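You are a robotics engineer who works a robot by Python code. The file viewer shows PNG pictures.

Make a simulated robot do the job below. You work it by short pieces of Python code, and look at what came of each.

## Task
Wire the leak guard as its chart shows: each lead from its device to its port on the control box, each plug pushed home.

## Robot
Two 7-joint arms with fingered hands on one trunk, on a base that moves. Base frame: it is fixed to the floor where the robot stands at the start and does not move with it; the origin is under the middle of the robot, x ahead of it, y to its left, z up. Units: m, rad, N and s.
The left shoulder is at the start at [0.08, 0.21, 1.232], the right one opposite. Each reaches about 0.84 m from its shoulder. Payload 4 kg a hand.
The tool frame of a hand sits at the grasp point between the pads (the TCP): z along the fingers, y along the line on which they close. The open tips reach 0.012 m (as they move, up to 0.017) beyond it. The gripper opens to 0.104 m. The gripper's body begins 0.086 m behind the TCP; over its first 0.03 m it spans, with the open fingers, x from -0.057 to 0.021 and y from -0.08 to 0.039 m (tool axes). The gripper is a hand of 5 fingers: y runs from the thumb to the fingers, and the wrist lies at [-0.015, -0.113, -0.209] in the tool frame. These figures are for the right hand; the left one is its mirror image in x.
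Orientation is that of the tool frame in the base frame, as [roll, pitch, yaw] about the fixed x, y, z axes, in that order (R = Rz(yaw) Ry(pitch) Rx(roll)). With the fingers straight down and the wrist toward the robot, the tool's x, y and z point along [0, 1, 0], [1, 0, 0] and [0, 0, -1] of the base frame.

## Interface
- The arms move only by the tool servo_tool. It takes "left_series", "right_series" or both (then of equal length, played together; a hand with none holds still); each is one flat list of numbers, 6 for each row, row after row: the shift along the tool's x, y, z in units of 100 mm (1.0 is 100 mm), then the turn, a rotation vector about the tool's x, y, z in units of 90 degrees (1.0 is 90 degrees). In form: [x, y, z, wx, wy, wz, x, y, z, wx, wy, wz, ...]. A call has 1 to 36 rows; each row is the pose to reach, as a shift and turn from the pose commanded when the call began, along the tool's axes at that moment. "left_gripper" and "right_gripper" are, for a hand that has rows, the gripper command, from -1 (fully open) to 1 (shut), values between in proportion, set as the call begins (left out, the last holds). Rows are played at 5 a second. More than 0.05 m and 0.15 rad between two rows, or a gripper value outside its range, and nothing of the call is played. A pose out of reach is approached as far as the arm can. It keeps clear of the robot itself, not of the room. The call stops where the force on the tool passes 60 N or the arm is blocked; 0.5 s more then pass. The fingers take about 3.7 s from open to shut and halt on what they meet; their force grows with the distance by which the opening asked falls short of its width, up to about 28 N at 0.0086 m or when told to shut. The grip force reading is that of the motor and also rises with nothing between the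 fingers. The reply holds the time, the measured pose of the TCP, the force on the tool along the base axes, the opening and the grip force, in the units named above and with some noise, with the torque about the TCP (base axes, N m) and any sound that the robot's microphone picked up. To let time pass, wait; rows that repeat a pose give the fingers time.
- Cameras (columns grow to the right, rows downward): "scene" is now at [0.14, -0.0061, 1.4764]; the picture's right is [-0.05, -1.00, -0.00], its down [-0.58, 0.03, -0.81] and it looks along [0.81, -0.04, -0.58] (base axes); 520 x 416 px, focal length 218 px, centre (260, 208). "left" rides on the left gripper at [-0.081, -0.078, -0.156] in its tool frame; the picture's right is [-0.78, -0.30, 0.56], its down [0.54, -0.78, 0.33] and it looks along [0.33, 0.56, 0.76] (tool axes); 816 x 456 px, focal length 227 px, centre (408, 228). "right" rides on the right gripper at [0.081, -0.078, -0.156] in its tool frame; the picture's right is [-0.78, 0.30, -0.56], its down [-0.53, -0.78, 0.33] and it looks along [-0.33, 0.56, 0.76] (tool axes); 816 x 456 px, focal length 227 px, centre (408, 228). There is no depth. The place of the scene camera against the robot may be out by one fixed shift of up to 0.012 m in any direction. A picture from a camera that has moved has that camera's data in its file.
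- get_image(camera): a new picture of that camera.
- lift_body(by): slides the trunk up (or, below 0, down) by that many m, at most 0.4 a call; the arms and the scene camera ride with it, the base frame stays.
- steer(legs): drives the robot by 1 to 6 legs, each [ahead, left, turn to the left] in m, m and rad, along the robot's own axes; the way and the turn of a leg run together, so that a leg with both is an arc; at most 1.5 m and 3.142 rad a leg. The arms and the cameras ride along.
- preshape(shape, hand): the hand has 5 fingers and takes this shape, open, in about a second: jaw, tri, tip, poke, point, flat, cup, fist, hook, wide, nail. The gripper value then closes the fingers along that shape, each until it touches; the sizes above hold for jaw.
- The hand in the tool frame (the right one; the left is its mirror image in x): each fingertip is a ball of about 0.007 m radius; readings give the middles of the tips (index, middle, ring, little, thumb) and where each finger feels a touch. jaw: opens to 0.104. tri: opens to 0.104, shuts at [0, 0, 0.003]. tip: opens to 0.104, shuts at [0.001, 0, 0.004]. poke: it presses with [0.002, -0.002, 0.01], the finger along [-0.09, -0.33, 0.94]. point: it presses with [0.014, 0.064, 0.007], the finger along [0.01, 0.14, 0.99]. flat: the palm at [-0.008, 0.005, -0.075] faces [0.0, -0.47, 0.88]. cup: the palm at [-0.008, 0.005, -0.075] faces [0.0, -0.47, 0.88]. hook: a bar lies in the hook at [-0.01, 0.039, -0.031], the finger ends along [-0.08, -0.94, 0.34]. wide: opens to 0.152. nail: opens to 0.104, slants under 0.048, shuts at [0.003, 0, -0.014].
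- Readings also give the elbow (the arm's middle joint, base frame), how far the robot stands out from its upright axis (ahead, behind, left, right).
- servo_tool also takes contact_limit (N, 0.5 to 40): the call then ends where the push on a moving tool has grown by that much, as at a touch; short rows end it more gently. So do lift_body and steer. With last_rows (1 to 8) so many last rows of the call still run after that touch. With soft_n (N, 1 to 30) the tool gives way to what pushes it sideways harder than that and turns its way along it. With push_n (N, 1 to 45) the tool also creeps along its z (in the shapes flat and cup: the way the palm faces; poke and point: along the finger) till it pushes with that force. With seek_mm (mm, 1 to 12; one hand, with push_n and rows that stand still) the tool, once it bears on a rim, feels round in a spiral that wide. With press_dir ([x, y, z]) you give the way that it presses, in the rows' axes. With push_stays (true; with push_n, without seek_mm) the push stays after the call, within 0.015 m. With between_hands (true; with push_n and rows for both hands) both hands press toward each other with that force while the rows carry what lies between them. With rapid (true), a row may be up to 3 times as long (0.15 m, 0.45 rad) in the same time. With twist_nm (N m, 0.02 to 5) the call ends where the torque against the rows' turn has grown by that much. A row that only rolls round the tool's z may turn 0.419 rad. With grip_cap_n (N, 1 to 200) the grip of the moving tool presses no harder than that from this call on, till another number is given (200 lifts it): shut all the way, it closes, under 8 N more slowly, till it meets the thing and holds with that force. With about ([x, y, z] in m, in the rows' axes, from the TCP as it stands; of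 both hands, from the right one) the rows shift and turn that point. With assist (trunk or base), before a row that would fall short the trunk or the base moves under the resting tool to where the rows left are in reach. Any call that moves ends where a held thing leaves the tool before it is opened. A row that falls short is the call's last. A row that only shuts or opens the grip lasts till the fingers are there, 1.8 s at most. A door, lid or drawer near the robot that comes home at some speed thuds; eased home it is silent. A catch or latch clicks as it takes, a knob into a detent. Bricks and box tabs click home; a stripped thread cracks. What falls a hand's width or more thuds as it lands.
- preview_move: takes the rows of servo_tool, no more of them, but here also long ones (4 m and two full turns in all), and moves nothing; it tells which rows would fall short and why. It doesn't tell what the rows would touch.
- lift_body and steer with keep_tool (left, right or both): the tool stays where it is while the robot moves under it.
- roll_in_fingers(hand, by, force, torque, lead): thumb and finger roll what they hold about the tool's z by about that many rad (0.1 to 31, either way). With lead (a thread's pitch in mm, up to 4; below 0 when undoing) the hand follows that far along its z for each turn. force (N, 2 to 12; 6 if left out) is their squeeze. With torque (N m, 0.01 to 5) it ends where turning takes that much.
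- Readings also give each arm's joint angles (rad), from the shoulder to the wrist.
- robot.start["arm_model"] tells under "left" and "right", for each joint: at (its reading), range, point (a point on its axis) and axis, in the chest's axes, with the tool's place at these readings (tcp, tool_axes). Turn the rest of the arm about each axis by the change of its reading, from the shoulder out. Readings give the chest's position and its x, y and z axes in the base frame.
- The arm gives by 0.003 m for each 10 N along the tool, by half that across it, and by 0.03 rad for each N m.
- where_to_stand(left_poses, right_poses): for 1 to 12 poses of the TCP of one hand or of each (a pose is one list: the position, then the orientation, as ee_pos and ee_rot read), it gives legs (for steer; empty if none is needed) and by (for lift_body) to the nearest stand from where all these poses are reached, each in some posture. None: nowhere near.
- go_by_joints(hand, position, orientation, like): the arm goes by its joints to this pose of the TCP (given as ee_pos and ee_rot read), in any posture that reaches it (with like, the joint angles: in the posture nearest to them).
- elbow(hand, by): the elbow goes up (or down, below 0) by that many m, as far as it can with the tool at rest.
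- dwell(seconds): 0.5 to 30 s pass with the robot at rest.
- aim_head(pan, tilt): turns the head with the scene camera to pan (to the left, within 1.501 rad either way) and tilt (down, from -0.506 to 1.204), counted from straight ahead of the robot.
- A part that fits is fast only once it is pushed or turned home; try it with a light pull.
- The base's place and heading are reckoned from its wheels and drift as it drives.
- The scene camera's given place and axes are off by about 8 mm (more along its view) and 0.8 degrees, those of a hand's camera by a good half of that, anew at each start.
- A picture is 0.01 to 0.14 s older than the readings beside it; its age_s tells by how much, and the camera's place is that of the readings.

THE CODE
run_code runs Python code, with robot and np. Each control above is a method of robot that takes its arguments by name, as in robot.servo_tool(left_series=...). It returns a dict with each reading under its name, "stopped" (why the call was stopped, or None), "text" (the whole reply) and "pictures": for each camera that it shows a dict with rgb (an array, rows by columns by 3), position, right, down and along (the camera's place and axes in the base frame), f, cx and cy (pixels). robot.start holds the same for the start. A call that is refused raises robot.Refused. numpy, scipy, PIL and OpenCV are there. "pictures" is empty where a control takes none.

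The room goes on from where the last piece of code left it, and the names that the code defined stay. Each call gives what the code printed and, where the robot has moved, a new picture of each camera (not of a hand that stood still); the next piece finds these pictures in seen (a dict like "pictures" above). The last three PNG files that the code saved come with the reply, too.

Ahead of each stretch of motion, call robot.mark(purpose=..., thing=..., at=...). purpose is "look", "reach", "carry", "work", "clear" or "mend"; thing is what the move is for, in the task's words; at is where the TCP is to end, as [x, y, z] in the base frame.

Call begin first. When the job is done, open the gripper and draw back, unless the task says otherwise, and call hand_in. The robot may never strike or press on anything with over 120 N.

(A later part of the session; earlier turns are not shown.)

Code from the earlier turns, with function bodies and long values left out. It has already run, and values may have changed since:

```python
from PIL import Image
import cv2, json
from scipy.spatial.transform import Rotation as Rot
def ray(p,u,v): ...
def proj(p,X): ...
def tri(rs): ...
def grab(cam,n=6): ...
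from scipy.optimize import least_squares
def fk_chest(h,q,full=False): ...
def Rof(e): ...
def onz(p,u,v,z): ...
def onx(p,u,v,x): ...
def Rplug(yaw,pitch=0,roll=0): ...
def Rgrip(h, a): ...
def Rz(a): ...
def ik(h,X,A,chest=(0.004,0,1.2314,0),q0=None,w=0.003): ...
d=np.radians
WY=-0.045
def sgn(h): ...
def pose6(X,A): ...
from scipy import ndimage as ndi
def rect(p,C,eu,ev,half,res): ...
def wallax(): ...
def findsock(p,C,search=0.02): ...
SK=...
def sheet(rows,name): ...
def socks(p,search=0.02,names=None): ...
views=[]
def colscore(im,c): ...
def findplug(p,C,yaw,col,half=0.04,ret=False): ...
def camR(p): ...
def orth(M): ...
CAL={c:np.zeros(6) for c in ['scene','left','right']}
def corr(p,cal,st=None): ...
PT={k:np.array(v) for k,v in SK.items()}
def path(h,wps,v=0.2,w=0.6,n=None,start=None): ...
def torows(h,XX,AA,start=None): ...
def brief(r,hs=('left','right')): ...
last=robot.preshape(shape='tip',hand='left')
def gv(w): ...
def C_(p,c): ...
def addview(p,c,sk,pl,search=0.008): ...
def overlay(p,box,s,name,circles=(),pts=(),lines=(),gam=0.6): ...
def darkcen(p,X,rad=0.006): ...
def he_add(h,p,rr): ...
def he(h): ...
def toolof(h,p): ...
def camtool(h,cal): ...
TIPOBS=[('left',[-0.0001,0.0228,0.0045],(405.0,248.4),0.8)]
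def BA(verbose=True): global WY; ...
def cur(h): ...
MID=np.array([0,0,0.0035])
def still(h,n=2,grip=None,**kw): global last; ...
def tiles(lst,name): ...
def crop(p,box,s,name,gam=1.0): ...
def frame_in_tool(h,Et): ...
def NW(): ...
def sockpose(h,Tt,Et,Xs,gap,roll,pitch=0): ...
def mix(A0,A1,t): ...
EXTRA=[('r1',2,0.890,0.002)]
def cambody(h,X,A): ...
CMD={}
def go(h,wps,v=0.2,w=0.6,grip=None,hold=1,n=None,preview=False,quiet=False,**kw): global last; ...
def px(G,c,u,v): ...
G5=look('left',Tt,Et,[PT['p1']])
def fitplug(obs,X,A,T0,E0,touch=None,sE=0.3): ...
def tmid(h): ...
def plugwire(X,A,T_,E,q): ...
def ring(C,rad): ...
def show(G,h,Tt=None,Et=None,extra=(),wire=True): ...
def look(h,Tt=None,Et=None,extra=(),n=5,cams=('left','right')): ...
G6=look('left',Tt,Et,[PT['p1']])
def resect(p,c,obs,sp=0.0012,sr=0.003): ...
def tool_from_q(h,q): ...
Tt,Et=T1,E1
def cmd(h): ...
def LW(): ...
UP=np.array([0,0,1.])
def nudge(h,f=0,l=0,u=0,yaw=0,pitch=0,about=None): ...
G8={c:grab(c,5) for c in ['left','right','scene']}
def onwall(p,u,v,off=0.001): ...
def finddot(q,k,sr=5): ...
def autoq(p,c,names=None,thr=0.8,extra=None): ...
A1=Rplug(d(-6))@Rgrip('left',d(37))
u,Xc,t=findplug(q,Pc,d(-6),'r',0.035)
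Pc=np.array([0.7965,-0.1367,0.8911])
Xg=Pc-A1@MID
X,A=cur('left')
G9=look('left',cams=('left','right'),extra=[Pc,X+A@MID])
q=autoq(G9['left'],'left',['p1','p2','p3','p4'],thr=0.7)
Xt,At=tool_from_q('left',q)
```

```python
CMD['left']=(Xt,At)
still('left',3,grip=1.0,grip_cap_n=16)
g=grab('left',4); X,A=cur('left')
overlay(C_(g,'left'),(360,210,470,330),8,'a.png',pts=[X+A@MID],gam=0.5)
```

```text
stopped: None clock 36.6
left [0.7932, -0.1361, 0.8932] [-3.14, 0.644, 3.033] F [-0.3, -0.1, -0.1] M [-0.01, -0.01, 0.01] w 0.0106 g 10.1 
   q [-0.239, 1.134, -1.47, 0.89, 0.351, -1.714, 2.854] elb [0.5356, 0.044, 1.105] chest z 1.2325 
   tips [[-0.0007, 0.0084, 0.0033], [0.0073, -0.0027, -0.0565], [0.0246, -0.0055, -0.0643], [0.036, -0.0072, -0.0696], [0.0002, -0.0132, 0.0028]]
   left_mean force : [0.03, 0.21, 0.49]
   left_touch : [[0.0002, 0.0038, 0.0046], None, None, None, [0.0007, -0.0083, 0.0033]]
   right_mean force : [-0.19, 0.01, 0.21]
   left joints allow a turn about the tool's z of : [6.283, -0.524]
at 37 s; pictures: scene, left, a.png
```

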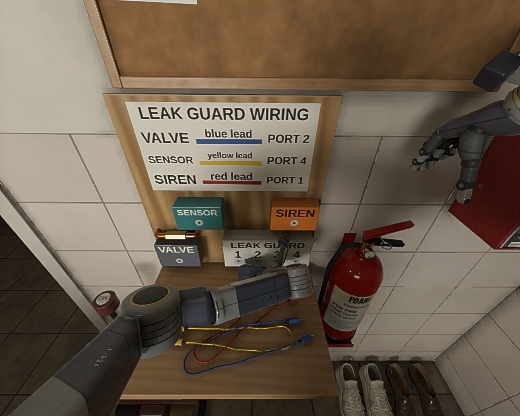

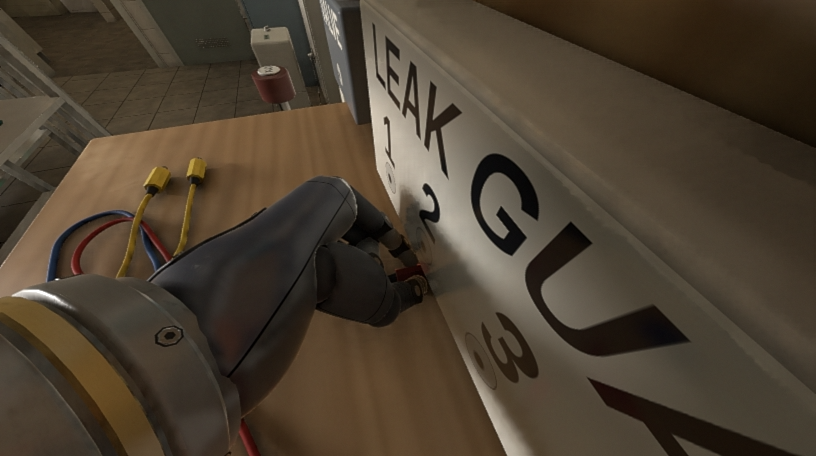

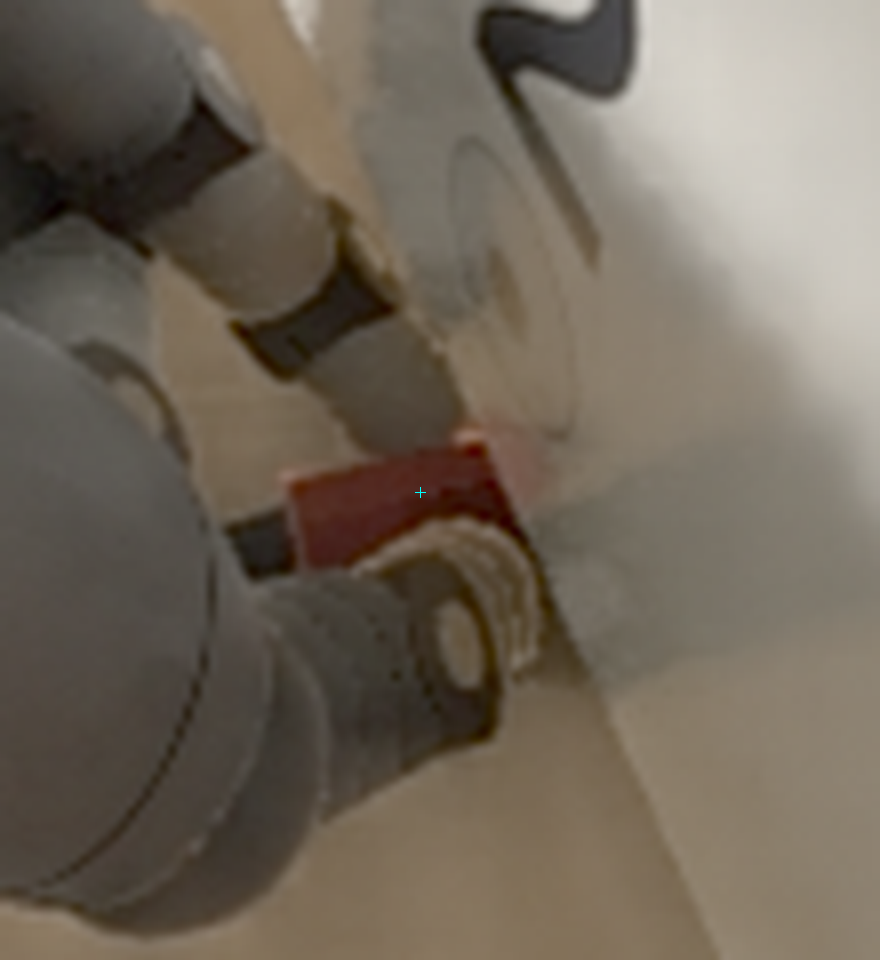

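```python
def go(h,wps,v=0.2,w=0.6,grip=None,hold=1,n=None,preview=False,quiet=False,**kw):
    global last
    st=CMD.get(h) or est(h)
    XX,AA=path(h,wps,v,w,n,st); rows=torows(h,XX,AA,st); rows+=rows[-6:]*hold
    a={h+'_series':rows}
    if preview: print(len(rows)//6,robot.preview_move(**a)['text']); return XX,AA
    if grip is not None: a[h+'_gripper']=float(grip)
    last=robot.servo_tool(**a,**kw)
    if not quiet or last['stopped']: brief(last,h)
    X,A=est(h); print('   err mm',((X-XX[-1])*1000).round(1),'deg',np.degrees(Rot.from_matrix(A@AA[-1].T).as_rotvec()).round(2))
    ok=last['stopped'] is None and np.linalg.norm(X-XX[-1])<0.006 and 'push_n' not in kw and 'soft_n' not in kw
    CMD[h]=(XX[-1],AA[-1]) if ok else None
    return last
def est(h):
    X,A=cur(h); return (X+last[h+'_ee_pos'])/2,mix(A,Rof(last[h+'_ee_rot']),0.5)
a=d(37); Et=np.array([-np.cos(a),-0.05,np.sin(a)]); Et/=np.linalg.norm(Et); Tt=np.array([-0.001,-0.002,0.003])+Et*0.023
Xp,Ap=sockpose('left',Tt,Et,PT['p1'],0.008,d(50)); X,A=cmd('left')
robot.mark(purpose="carry",thing="red lead's plug to port 1",at=Xp.tolist())
go('left',[(X+[-0.012,0.001,0.008],A),(X+[-0.037,0.012,0.027],mix(A,Ap,0.25)),(Xp,Ap)],v=0.04,w=0.35,hold=2)
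def measure(h,k,cams=('left','right'),thr=0.75):
    G={c:grab(c,5) for c in cams}
    for c in cams: autoq(G[c],c,[n for n in SK if n not in USED],thr)
    Xt,At=tool_from_q(h,G[h]['q']); G[h]['tool']=(Xt,At); print('true-cmd',((Xt-cmd(h)[0])*1000).round(1),'true-est',((Xt-est(h)[0])*1000).round(1))
    show(G,h,Tt,Et,[PT[k]]); print('tip-hole (f,l,u)',flu(Xt+At@Tt-PT[k])); return G
def flu(v): return (np.array([NW(),LW(),UP])@v*1000).round(2)
def show(G,h,Tt=None,Et=None,extra=()):
    X,A=G[h].get('tool') or cur(h); ims=[]; cams=list(G)
    for c in cams:
        q=G[c].get('q') or C_(G[c],c); Cc=X+A@(Tt-Et*0.012 if Tt is not None else MID); u=proj(q,Cc).astype(int); hw=40 if c==h else int(np.clip(0.036*np.linalg.norm(proj(q,Cc+NW()*0.001)-proj(q,Cc))/0.001,16,80)); s=640//(2*hw); hw=320//s
        box=(u[0]-hw,u[1]-hw,u[0]+hw,u[1]+hw); G[c]['box']=(np.array(box[:2]),s)
        ims.append(crop(q,box,s,None,0.6))
        ims.append(overlay(q,box,s,'/tmp/t.bmp',pts=list(extra),lines=plugwire(X,A,Tt,Et,q) if Tt is not None else ()))
    o=Image.new('RGB',(1280,640*len(cams)))
    for i,im in enumerate(ims): o.paste(im,(640*(i%2),640*(i//2)))
    for i,c in enumerate(cams): G[c]['off']=np.array((0,640*i))
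    o.save('a.png')
def plugwire(X,A,T_,E,q):
    tip=X+A@T_; e=A@E; v=tip-q['position']; n=np.cross(e,v); n/=np.linalg.norm(n)
    pr=[(0,0),(0.0015,0.0025),(0.0095,0.0025),(0.0095,0.0067),(0.0365,0.0067),(0.0365,0.004),(0.0455,0.0028)]
    return [[tip-e*a+n*b*s for a,b in pr] for s in (1,-1)]
USED=set()
G=measure('left','p1')
```

```text
stopped: stopped in row 12 (left hand): the held thing left the tool; the commanded pose is now the measured one clock 39.3
left [0.7561, -0.1115, 0.933] [-2.558, 0.549, -2.848] F [1.1, 0.4, -0.2] M [0.04, 0.03, -0.03] w 0.0002 g 0.6 
   q [0.138, 0.986, -1.255, 1.442, 0.375, -1.723, 2.932] elb [0.5093, 0.1431, 1.0616] chest z 1.2324 
   tips [[-0.0019, 0.0039, 0.0036], [0.0075, -0.0046, -0.0516], [0.0248, -0.0068, -0.0589], [0.0359, -0.0082, -0.0645], [0.0028, -0.007, 0.0019]]
   left joints allow a turn about the tool's z of : [3.491, -2.618]
   stopped in row 12 (left hand) : the held thing left the tool; the commanded pose is now the measured one
   err mm [ -6.2 -25.6 -18. ] deg [21.93 -2.07 -2.73]
   valve [ 0.2 -0.5] 0.94;   p1 [-0.6 -1.4] 0.76;   p2 [-1.  -1.9] 0.87;   p3 [-1.2 -2. ] 0.97;
resect left [-0.1 -1.3  0.6 -0.3 -0.2  2.3] [-0.1 -0.   0.   0.   0.1  0.2  0.  -0.1]
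   siren [-0.8  0.2] 0.94;   p1 [-0.2  0.2] 0.66;   p2 [-0.9  0. ] 0.56;   p3 [-0.4  0.2] 0.95;   p4 [-0.4  0.2] 0.94;
resect right [ 0.5 -0.4  0.1  0.4 -0.4 -0.7] [ 0.1 -0.  -0.1  0.  -0.  -0. ]
true-cmd [-0.  -1.3  0.6] true-est [ 0.  -1.3  0.5]
tip-hole (f,l,u) [-13.36 -28.27 -18.15]
at 39 s; pictures: scene, left, a.png
```

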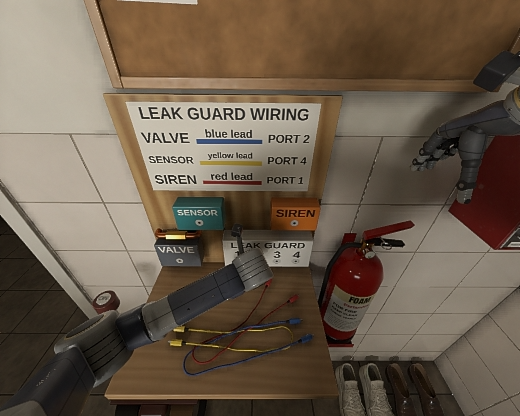

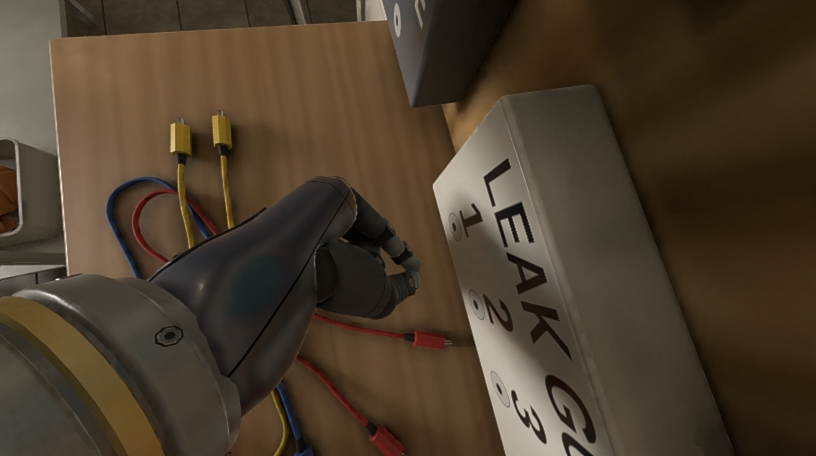

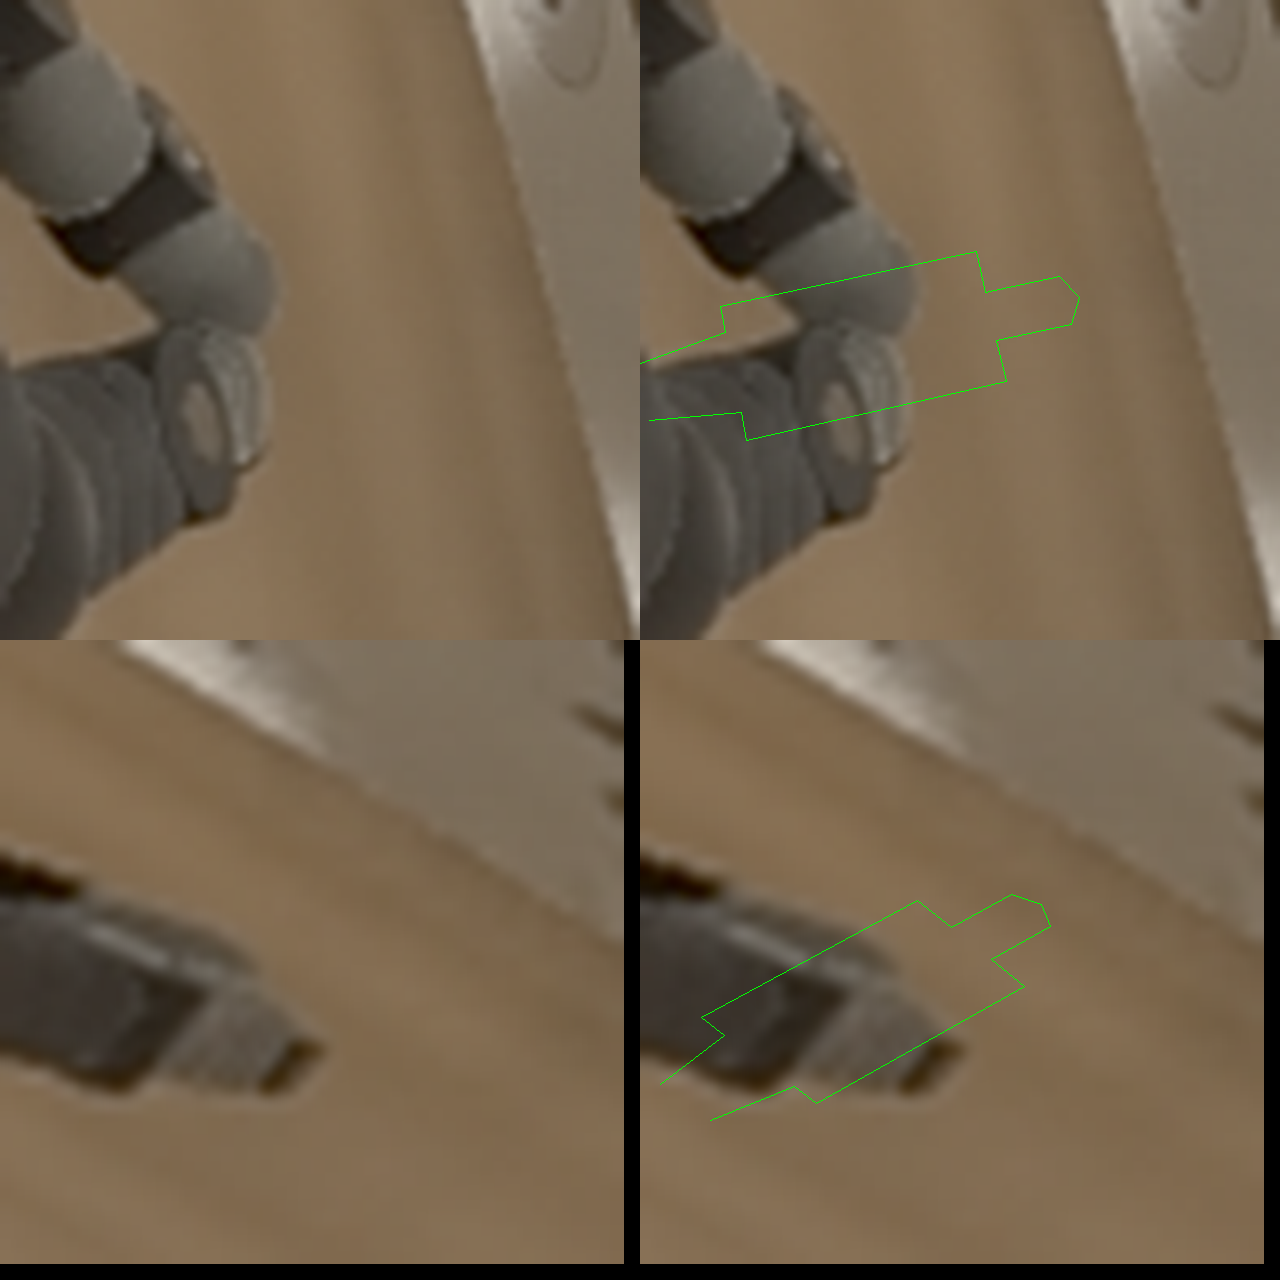

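```python
ZP=0.8911
def locate(q,uv,yaw0,col,name='b.png',z=None):
    Pc=onz(q,*uv,z or ZP) if len(uv)==2 else np.array(uv); yaw=d(yaw0)
    for it in range(3):
        u,Pc,t=findplug(q,Pc,yaw,col,0.035)
        e1=np.array([np.cos(yaw),np.sin(yaw),0]); e2=np.array([np.sin(yaw),-np.cos(yaw),0])
        im,us,vs=rect(q,Pc,e1,e2,(0.008,0.013),0.0002); m=np.clip(colscore(im,col)/0.04+0.5,0,1); c=(m*vs[:,None]).sum(0)/m.sum(0)
        yaw-=np.arctan(np.polyfit(us,c,1)[0])
    u,Pc,t=findplug(q,Pc,yaw,col,0.04); t=cv2.resize(t,None,fx=3,fy=3); cv2.line(t,(0,301),(603,301),(0,255,255),1); sheet([[t]],name); print('plug',Pc,np.degrees(yaw).round(1)); return Pc,yaw
Pc,yw=locate(G['left']['q'],(430,341),-30,'r')
A1=Rplug(yw)@Rgrip('left',d(24)); Xh=Pc-A1@[0,0,0.03]
robot.mark(purpose="mend",thing="red lead's plug that slipped",at=Pc.tolist())
go('left',[(Xh,A1)],v=0.07,w=0.4,grip=gv(0.03))
last=robot.preshape(shape='nail',hand='left'); brief(last,'left')
```

```text
plug [ 0.7614 -0.1839  0.8911] -26.4
stopped: None clock 42.0
left [0.75, -0.1792, 0.9189] [3.141, 0.424, 2.687] F [0.1, -0.9, -1.3] M [0.01, 0.0, 0.02] w 0.0277 g 0.1 
   q [-0.187, 1.161, -1.415, 1.122, 0.414, -1.761, 2.492] elb [0.5436, 0.0561, 1.108] chest z 1.2312 
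   tips [[0.0007, 0.022, 0.0041], [0.0084, -0.0025, -0.0479], [0.0245, -0.0075, -0.0555], [0.0362, -0.0077, -0.0615], [-0.0006, -0.0229, 0.0025]]
   left joints allow a turn about the tool's z of : [6.283, -1.047]
   err mm [-0.1 -0.5  0.4] deg [-0.05 -0.28  0.28]
stopped: None clock 42.9
left [0.75, -0.1792, 0.9187] [3.141, 0.424, 2.687] F [0.0, 1.2, 0.4] M [-0.03, 0.01, 0.03] w 0.0981 g 0.1 
   q [-0.187, 1.161, -1.415, 1.122, 0.414, -1.761, 2.492] elb [0.5409, 0.0579, 1.1089] chest z 1.2312 
   tips [[-0.0002, 0.0566, 0.0037], [0.0084, -0.0025, -0.0479], [0.0245, -0.0075, -0.0555], [0.0362, -0.0077, -0.0615], [0.0, -0.0583, 0.0024]]
at 43 s; pictures: scene, left, b.png
```

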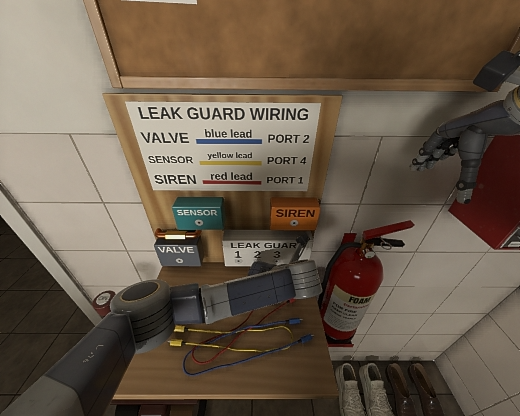

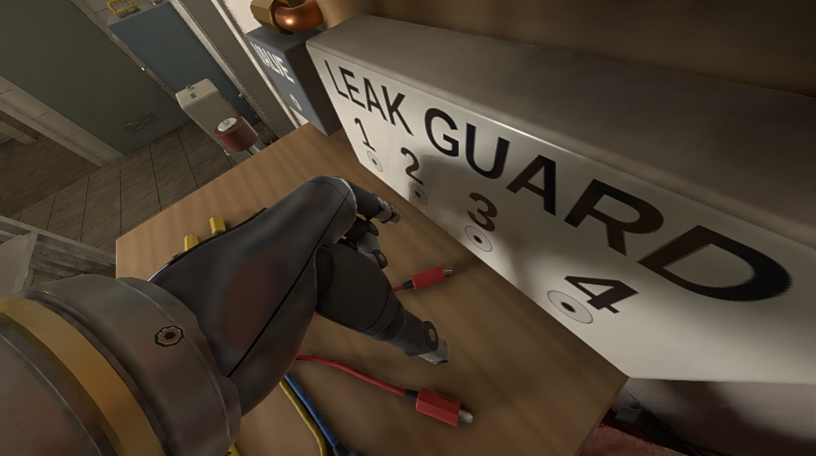

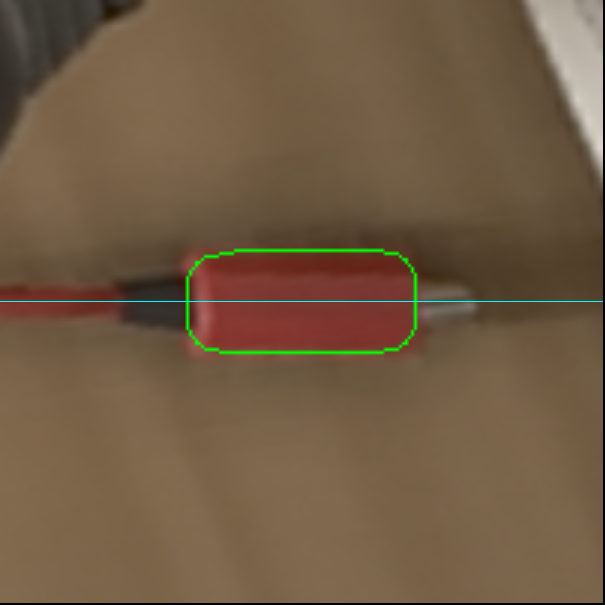

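```python
go('left',[(Pc-A1@[0,0,0.016],A1)],v=0.02,grip=gv(0.023),n=10,hold=4)
G={c:grab(c,5) for c in ['left','right']}
for c in G: autoq(G[c],c,None,0.8)
Xt,At=tool_from_q('left',G['left']['q']); print(Xt-cmd('left')[0])
cs=[(Xt+At@t,0.004) for t in last['left_fingertips']]
overlay(G['left']['q'],(320,190,470,340),7,'a.png',circles=cs,gam=0.5)
u=proj(G['right']['q'],Xt).astype(int); overlay(G['right']['q'],(u[0]-55,u[1]-45,u[0]+35,u[1]+35),11,'c.png',circles=cs,gam=0.5)
```

```text
stopped: None clock 47.3
left [0.7553, -0.1822, 0.9064] [3.141, 0.424, 2.687] F [0.6, -0.2, -0.4] M [0.0, -0.01, 0.03] w 0.0234 g 0.1 
   q [-0.206, 1.145, -1.415, 1.072, 0.401, -1.721, 2.492] elb [0.5384, 0.0536, 1.1053] chest z 1.2312 
   tips [[-0.0024, 0.0191, -0.0142], [0.0092, -0.0035, -0.0474], [0.025, -0.0071, -0.0551], [0.037, -0.0086, -0.0621], [-0.0009, -0.0189, -0.0148]]
   left_mean force : [0.29, -0.04, 0.01]
   right_mean force : [0.09, -0.05, -0.24]
   left joints allow a turn about the tool's z of : [6.283, -1.047]
   err mm [-0.3 -0.9  0.1] deg [-0.14 -0.24  0.3 ]
   valve [0.4 0.6] 0.35;   p1 [0.1 0.8] 0.96;   p2 [0.9 1.5] 0.79;   p3 [0.1 0.9] 0.85;   p4 [-0.4  1. ] 0.99;
resect left [ 0.2  0.2  0.6 -0.2 -0.3  0.2] [ 0.  -0.  -0.1  0.   0.1 -0. ]
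   siren [-0.5  0.2] 0.93;   p1 [-0.5  0.4] 0.94;   p2 [-0.2  0.5] 0.67;   p3 [ 3.5 -2.1] 0.57;   p4 [-0.4  0.1] 0.92;
resect right [ 0.2 -0.2  0.2  0.2 -0.6 -0.8] [ 0.  -0.  -0.  -0.1  0.   0.1]
[-0.0001 -0.0004  0.    ]
at 47 s; pictures: scene, left, a.png, c.png
```

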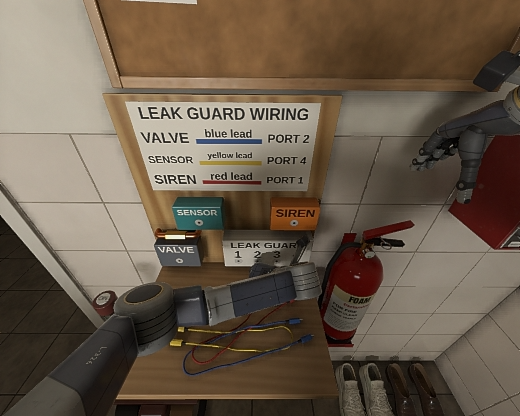

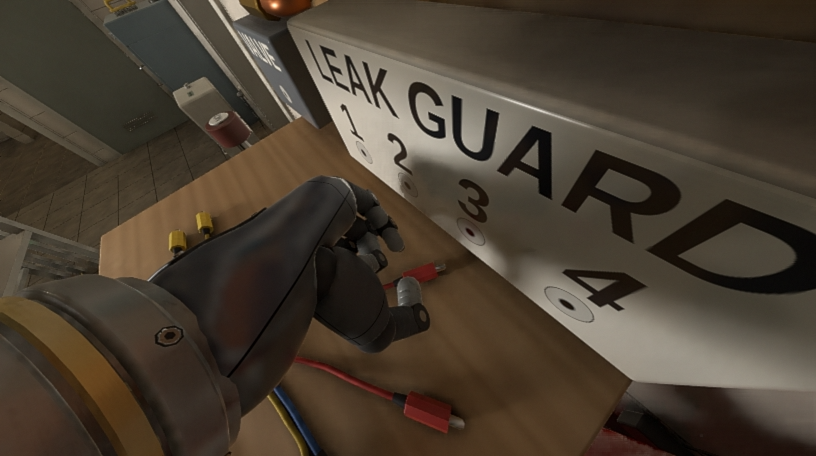

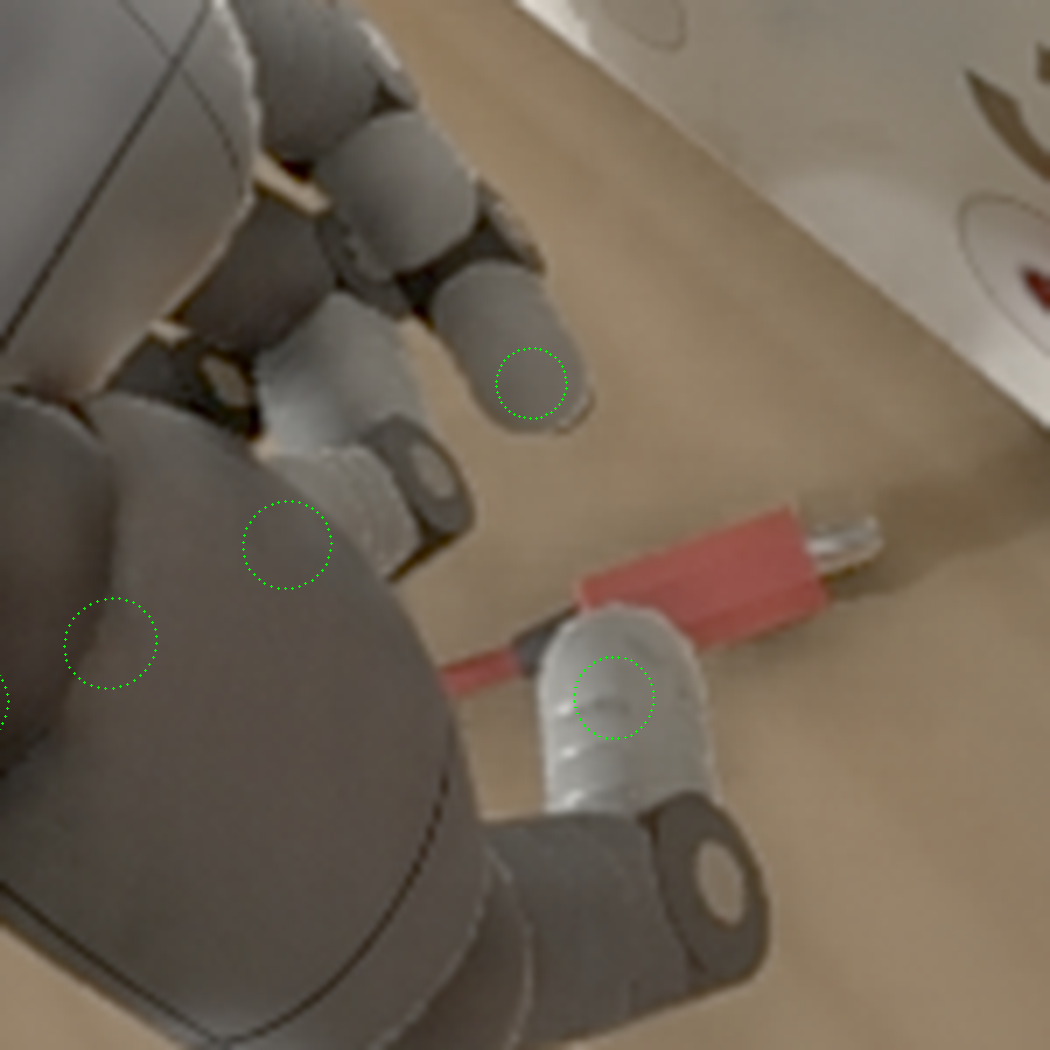

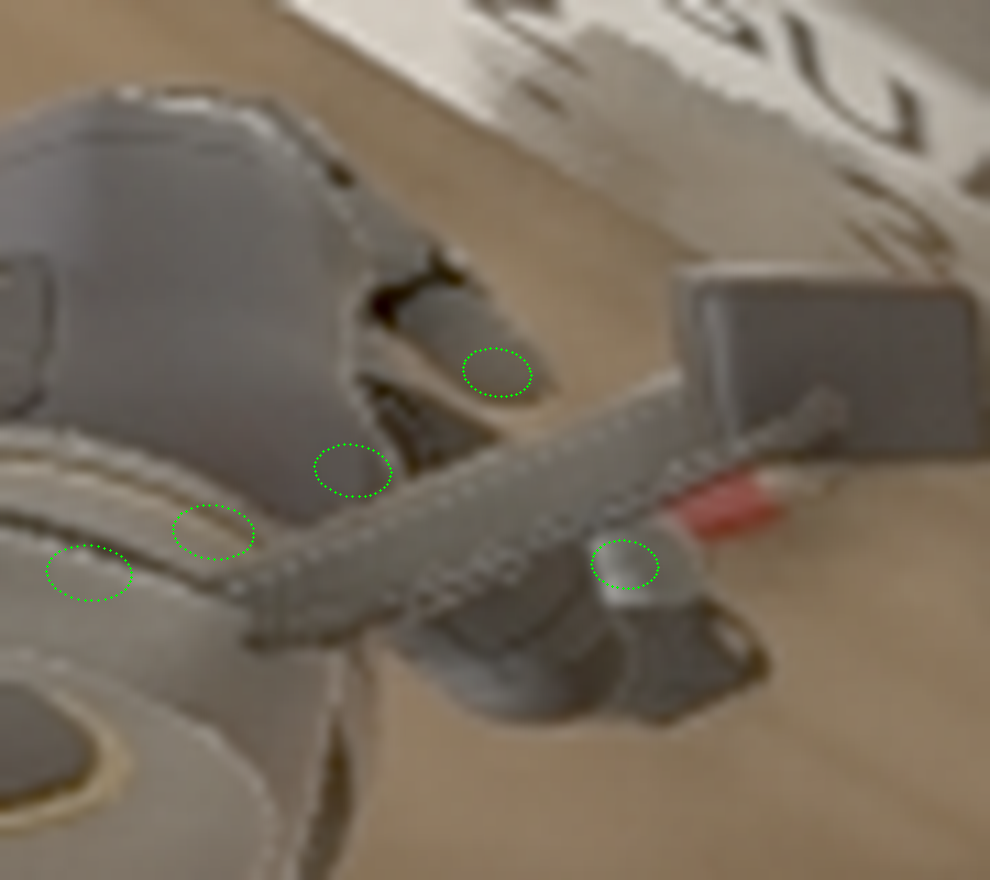

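```python
def BA(verbose=False):
    global WY
    names=[k for k in PT if any(k in v['obs'] for v in views)]; cams=['scene','left','right']; nv=len(views)
    x0=np.r_[np.concatenate([CAL[c] for c in cams]),np.zeros(3),np.concatenate([PT[k] for k in names]),np.zeros(6*nv)]
    def un(x):
        return {c:x[6*i:6*i+6] for i,c in enumerate(cams)},x[18:21],{k:x[21+3*i:24+3*i] for i,k in enumerate(names)},x[21+3*len(names):].reshape(-1,6)
    def f(x,rep=False):
        cal,od,P,pv=un(x); res=[]
        for v,e in zip(views,pv):
            st=e.copy()
            if v['stand']==0:
                pp=v['p']['position']; st=st+np.r_[od[0]-od[2]*pp[1],od[1]+od[2]*pp[0],0,0,0,od[2]]
            q=corr(v['p'],cal[v['cam']],st); ks=list(v['obs'])
            if rep: v['q']=q
            if ks:
                X=np.array([P[k] for k in ks]); er=proj(q,X)-np.array([v['obs'][k] for k in ks])
                z=(X-q['position'])@q['along']
                sg=np.array([np.hypot(0.15,0.0002*227/zz) if k in SK else np.hypot(0.3,0.0006*227/zz) for k,zz in zip(ks,z)])
                res.append((er/sg[:,None]).ravel())
                if rep and verbose: print(v['cam'],v['stand'],'rms %.2f'%np.sqrt((er**2).mean()),'worst',ks[np.argmax((er**2).sum(1))],(e*1000).round(1))
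            res.append(e/np.array([.0009]*3+[.002]*3))
        for c in cams: res.append(cal[c]/(np.array([.008,.008,.01,.01,.01,.01]) if c=='scene' else np.array([.003,.003,.006,.006,.006,.006])))
        res.append(od/np.array([.004,.004,.005]))
        ps=np.array([P[k] for k in ['p1','p2','p3','p4']]); res.append((ps[:,2]-ps[:,2].mean())/0.0002); res.append(np.diff(ps,2,axis=0).ravel()/0.0003)
        al=np.array([P[k] for k in SK]); co=np.polyfit(al[:,1],al[:,0],1); res.append((np.polyval(co,al[:,1])-al[:,0])/0.0005)
        zs=np.array([P[k][2] for k in names if k not in SK]); res.append((zs-zs.mean())/0.001)
        for k,ax,val,sg in EXTRA: res.append([(P[k][ax]-val)/sg])
        for h,t,u,sg in TIPOBS:
            er=proj(camtool(h,cal[h]),t)-u; res.append(er/sg)
            if rep: print('tip',h,er)
        return np.concatenate(res)
    r_=least_squares(f,x0,x_scale=0.001,loss='soft_l1',f_scale=2.0,max_nfev=30); f(r_.x,True)
    cal,od,P,pv=un(r_.x); cov=np.linalg.inv(r_.jac.T@r_.jac); _,_,sP,_=un(np.sqrt(np.diag(cov)))
    CAL.update(cal); PT.update(P)
    for k in SK: SK[k]=P[k]
    al=np.array([P[k] for k in SK]); WY=-np.arctan(np.polyfit(al[:,1],al[:,0],1)[0])
    print('cal',{c:(cal[c]*1000).round(1) for c in cal},'odo',od,'WY',WY)
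    for k in P: print(k,P[k],(sP[k]*1000).round(1))
for p in (G6['left'],G8['left'],G9['left'],G['left']): views.append(dict(cam='left',p=p,stand=1,obs=dict(p['obs'])))
u,_,_=findplug(G['left']['q'],PT['r2'],d(-63),'r',0.032); views[-1]['obs']['r2']=u
EXTRA=[]; BA(True)
EXTRA=[('r1',2,0.888,0.0015)]; BA(); ZP=PT['r2'][2]
q=autoq(G['left'],'left',None,0.8); Xt,At=tool_from_q('left',q); print(Xt-cmd('left')[0])
Pc,yw=locate(q,(320+705/7,190+595/7),-26.4,'r')
```

```text
scene 0 rms 0.06 worst b1 [ 0.  -0.1 -0.1 -0.7 -0.  -0. ]
left 0 rms 0.12 worst r2 [-0.   0.   0.5 -1.  -1.6  0.4]
right 0 rms 0.07 worst b2 [-0.1  0.1 -0.3  0.5  0.8 -0.2]
scene 1 rms 0.09 worst r1 [ 0.1 -0.   0.1  0.2 -0.2  0. ]
left 1 rms 0.16 worst b2 [ 0.5 -0.4 -0.3 -0.3 -0.6 -0.7]
right 1 rms 0.21 worst b1 [ 0.  -0.3 -0.1 -0.4 -0.4  0.9]
left 1 rms 0.24 worst b1 [-0.3  0.5 -1.  -0.1  1.  -0.6]
scene 1 rms 0.04 worst b2 [-0.1  0.   0.1  0.2 -0.1  0.2]
left 1 rms 0.23 worst r2 [-0.7 -0.2 -0.8  0.2  0.9 -0. ]
left 1 rms 0.12 worst p1 [-0.   0.7  0.3  0.3 -0.   0. ]
right 1 rms 0.07 worst p2 [ 0.3  0.   0.4 -0.5 -0.7 -0.4]
left 1 rms 0.07 worst p2 [ 0.3 -0.7  0.1 -0.6 -0.3  0.2]
left 1 rms 0.03 worst p3 [-0.4 -0.5  0.3 -0.6  0.3 -0.3]
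left 1 rms 0.10 worst p1 [ 0.5  1.   0.8  1.2 -0.4 -0.2]
left 1 rms 1.90 worst r2 [-0.  -0.1  0.  -0.6  0.1  0.6]
tip left [0.0697 0.0282]
cal {'scene': array([ 5.8, -6.6, -2. ,  6.8,  1.1, -9.5]), 'left': array([-1.4,  1.3,  6.8, -0.4,  2. , -7. ]), 'right': array([ 1.7, -0.1,  8.1,  2.4,  3.5, -2.8])} odo [-0.0024  0.0004  0.0015] WY -0.040300905987731866
valve [0.804  0.0954 0.9493] [0.9 0.8 1.7]
sensor [0.8006 0.0104 1.1041] [0.9 0.7 1.7]
siren [ 0.7902 -0.2496  1.1038] [0.9 0.7 1.6]
p1 [ 0.7966 -0.0894  0.9488] [0.7 0.6 1.6]
p2 [ 0.7941 -0.1494  0.9488] [0.8 0.6 1.6]
p3 [ 0.7917 -0.2094  0.9488] [0.8 0.6 1.6]
p4 [ 0.7893 -0.2695  0.9488] [0.9 0.7 1.6]
b1 [ 0.6337 -0.242   0.889 ] [1.  0.8 1.8]
b2 [ 0.5873 -0.2671  0.8888] [1.  0.9 1.9]
r1 [ 0.7416 -0.2254  0.8887] [1.  0.7 1.8]
r2 [ 0.7004 -0.2554  0.8887] [1.  0.7 1.8]
tip left [ 0.0029 -0.0019]
cal {'scene': array([ 5.8, -6.4, -1.9,  6.8,  1. , -9.5]), 'left': array([-1.3,  1.3,  7. , -0.4,  2. , -7.1]), 'right': array([ 1.6, -0.1,  8.3,  2.4,  3.5, -2.9])} odo [-0.0025  0.0004  0.0015] WY -0.04021842039479503
valve [0.8041 0.0955 0.949 ] [0.8 0.8 1.3]
sensor [0.8007 0.0105 1.1038] [0.8 0.7 1.3]
siren [ 0.7903 -0.2496  1.1035] [0.8 0.7 1.2]
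p1 [ 0.7967 -0.0894  0.9485] [0.7 0.6 1.2]
p2 [ 0.7942 -0.1493  0.9485] [0.7 0.6 1.2]
p3 [ 0.7918 -0.2094  0.9485] [0.8 0.6 1.2]
p4 [ 0.7894 -0.2695  0.9485] [0.9 0.7 1.2]
b1 [ 0.6338 -0.242   0.8886] [0.9 0.8 1.4]
b2 [ 0.5874 -0.2671  0.8884] [1.  0.9 1.4]
r1 [ 0.7418 -0.2254  0.8883] [0.9 0.7 1.2]
r2 [ 0.7005 -0.2554  0.8884] [0.9 0.7 1.4]
   valve [0.2 0.2] 0.36;   p1 [-0.1 -0.1] 0.96;   p2 [0.6 0.5] 0.8;   p3 [-0.1 -0.2] 0.86;   p4 [-0.1 -0.1] 0.99;
resect left [ 0.  -0.1 -0.1  0.   0.   0.1] [ 0.  -0.  -0.   0.1  0.  -0. ]
[-0.0004 -0.0007 -0.0007]
plug [ 0.7651 -0.1863  0.8884] -31.6
at 47 s; pictures: b.png
```

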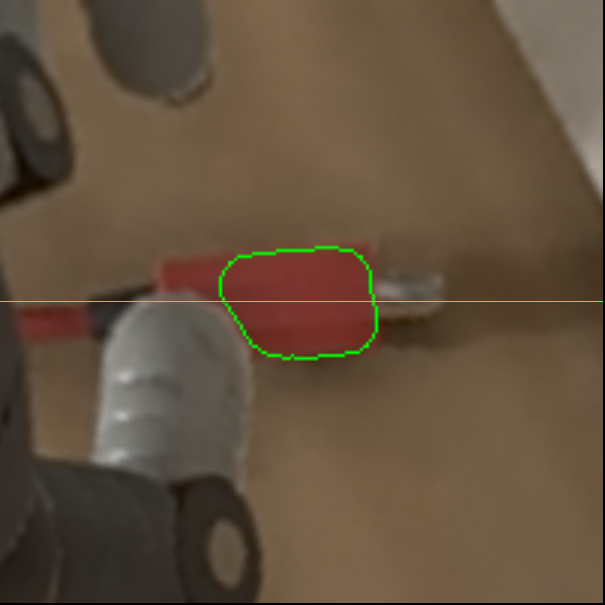

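```python
views[-1]['obs'].pop('r2')
Pc=np.array([0.7614,-0.1840,ZP]); MID=np.array([-0.0016,0,-0.0145]); CMD['left']=(cmd('left')[0]+[-0.0003,-0.0006,-0.0005],cmd('left')[1])
Xg=Pc-A1@MID
go('left',[(Xg+[0,0,0.010],A1),(Xg+[0,0,-0.007],A1)],v=0.012,contact_limit=3.5,hold=0)
G=look('left',cams=('left',),extra=[Pc])
q=autoq(G['left'],'left',['p1','p2','p3','p4'],thr=0.75); Xt,At=tool_from_q('left',q); print(Xt+At@MID, est('left')[0]+At@MID)
```

```text
stopped: stopped in row 18 (left hand): the force on the tool changed by as much as was asked; the commanded pose now lies on the row's line, as far along as the tool got clock 51.5
left [0.7665, -0.185, 0.8748] [-3.141, 0.422, 2.685] F [-0.8, 0.1, -0.7] M [0.0, -0.02, 0.01] w 0.0234 g 0.0 
   q [-0.248, 1.117, -1.436, 0.953, 0.394, -1.623, 2.505] elb [0.5328, 0.0443, 1.0965] chest z 1.2335 
   tips [[-0.0024, 0.0191, -0.0142], [0.0092, -0.0035, -0.0474], [0.025, -0.0071, -0.0551], [0.037, -0.0086, -0.0621], [-0.0009, -0.0189, -0.0148]]
   left joints allow a turn about the tool's z of : [6.283, -1.047]
   stopped in row 18 (left hand) : the force on the tool changed by as much as was asked; the commanded pose now lies on the row's line, as far along as the tool got
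   err mm [0.7 0.8 7.6] deg [-0.13 -0.17  0.21]
   p1 [-0.6 -1. ] 0.96;   p2 [-0.5 -1.2] 0.87;   p3 [ 0.4 -0.6] 0.95;   p4 [1.6 0. ] 0.86;
resect left [ 0.1  0.4 -0.9 -1.   0.2 -0.3] [ 0.  -0.1  0.1  0.2 -0.2 -0.1  0.   0. ]
[ 0.7617 -0.1832  0.8882] [ 0.7621 -0.1832  0.889 ]
at 52 s; pictures: scene, left, a.png
```

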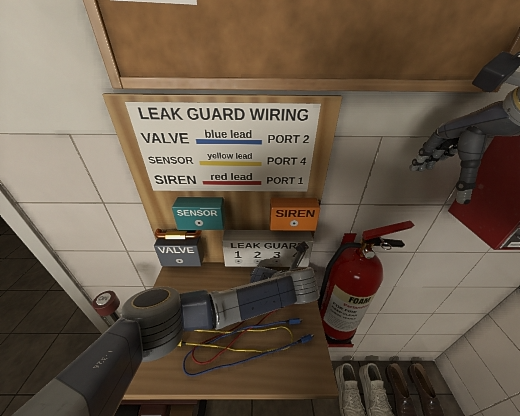

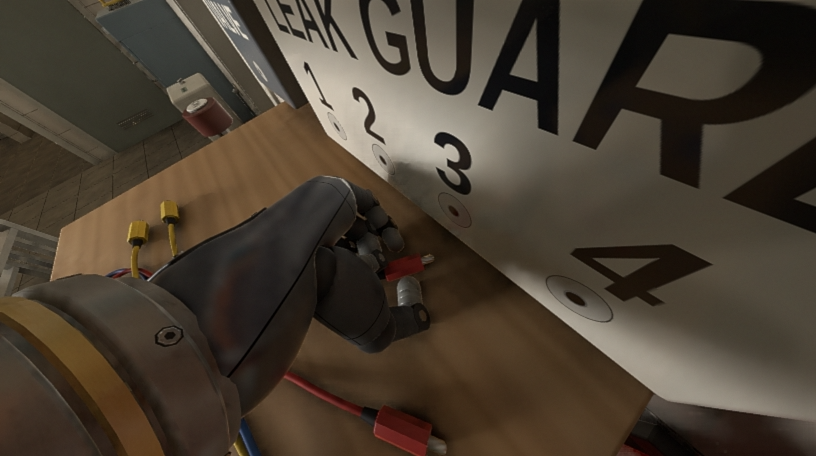

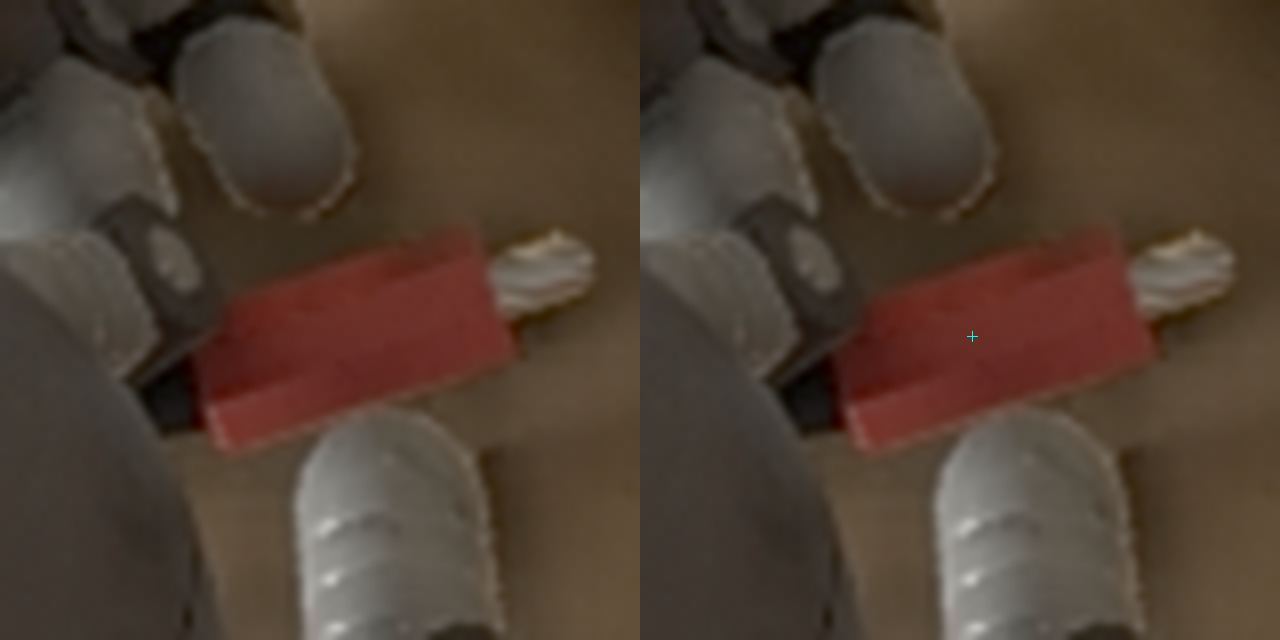

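```python
still('left',4,grip=1.0,grip_cap_n=6,push_n=3,press_dir=(At.T@[0,0,-1.]).tolist())
G=look('left',cams=('left',),extra=[Pc])
q=autoq(G['left'],'left',['p1','p2','p3','p4'],thr=0.75); Xt,At=tool_from_q('left',q); print(Xt+At@MID, est('left')[0]+At@MID)
```

```text
stopped: None clock 53.8
left [0.7656, -0.186, 0.8731] [-3.141, 0.424, 2.686] F [0.1, -0.3, 2.3] M [-0.02, -0.02, 0.0] w 0.009 g 5.8 
   q [-0.253, 1.115, -1.435, 0.948, 0.391, -1.621, 2.505] elb [0.5366, 0.0384, 1.0967] chest z 1.2335 
   tips [[-0.0039, 0.0114, -0.0144], [0.0076, -0.0028, -0.0588], [0.025, -0.0057, -0.065], [0.0374, -0.005, -0.0698], [-0.0031, -0.0128, -0.0159]]
   left_mean force : [-0.14, -0.26, 3.46]
   left_touch : [[-0.004, 0.0063, -0.0129], None, None, None, [-0.0032, -0.0085, -0.014]]
   right_mean force : [0.1, -0.1, -0.06]
   left joints allow a turn about the tool's z of : [6.283, -1.047]
   p1 [-0.5  0.1] 0.96;   p2 [-0.2  0.5] 0.93;   p3 [0.5 1.4] 0.97;   p4 [1.5 2.5] 0.84;
resect left [ 0.6  1.  -0.2 -1.7 -0.2 -0.2] [ 0.1  0.1  0.1  0.1 -0.1 -0.2  0.   0. ]
[ 0.7611 -0.1841  0.8871] [ 0.761  -0.1844  0.8872]
at 54 s; pictures: scene, left, a.png
```

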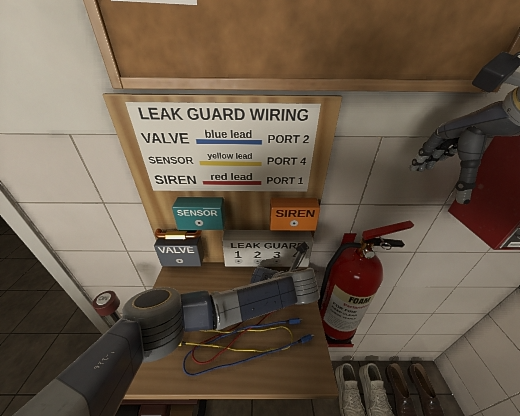

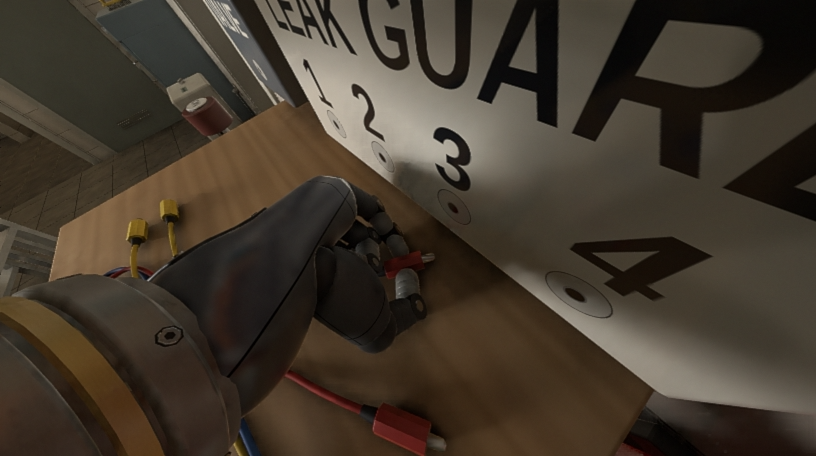

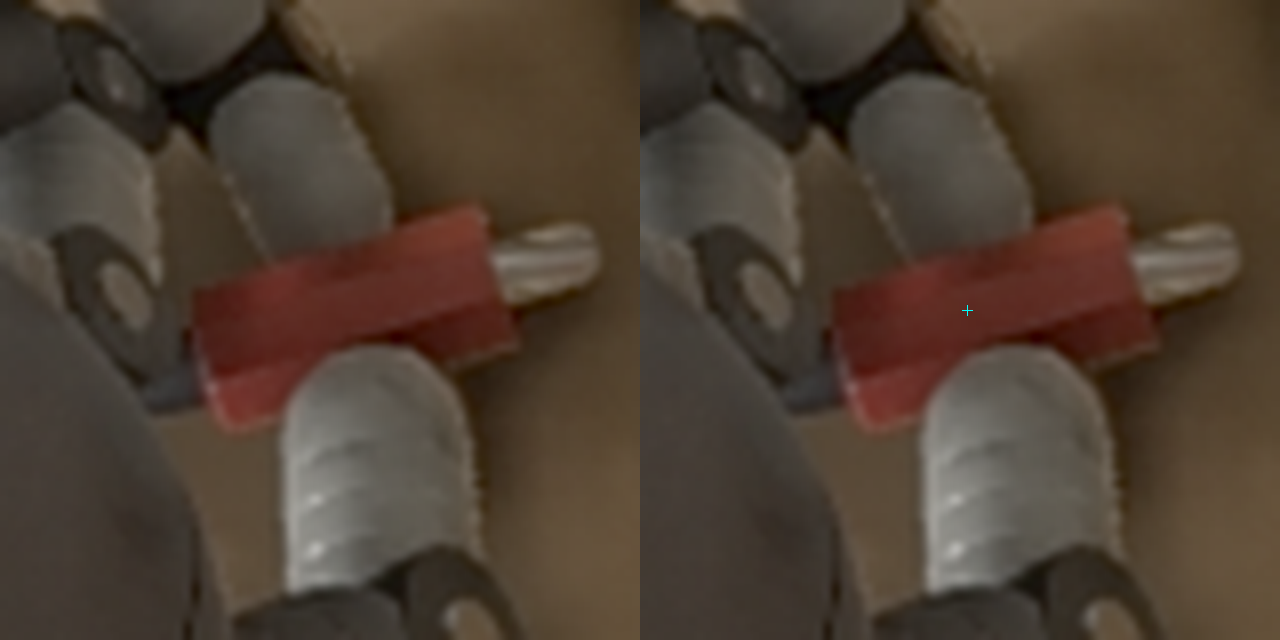

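```python
CMD['left']=(Xt+[0,0,-0.001],At); X,A=cmd('left')
robot.mark(purpose="carry",thing="red lead's plug to port 1",at=(PT['p1']-NW()*0.025).tolist())
go('left',[(X+[-0.002,0.001,0.011],A)],v=0.02,grip=1.0,grip_cap_n=14,hold=5)
G=look('left',cams=('left',))
```

```text
stopped: None clock 55.8
left [0.7637, -0.1852, 0.8831] [-3.141, 0.424, 2.686] F [0.1, 0.8, -0.7] M [0.03, -0.01, -0.04] w 0.0068 g 13.5 
   q [-0.239, 1.124, -1.426, 0.981, 0.393, -1.649, 2.498] elb [0.5331, 0.0438, 1.1018] chest z 1.2335 
   tips [[-0.0055, 0.0089, -0.013], [0.0076, -0.0028, -0.0588], [0.0253, -0.0044, -0.066], [0.0374, -0.005, -0.0698], [-0.003, -0.0125, -0.0146]]
   left_mean force : [0.02, 0.16, -0.08]
   left_touch : [[-0.0047, 0.0048, -0.0127], None, None, None, [-0.0042, -0.0081, -0.0139]]
   right_mean force : [0.0, -0.11, -0.03]
   left joints allow a turn about the tool's z of : [6.283, -1.047]
   err mm [0.7 0.5 0. ] deg [0.1  0.07 0.02]
at 56 s; pictures: scene, left, a.png
```

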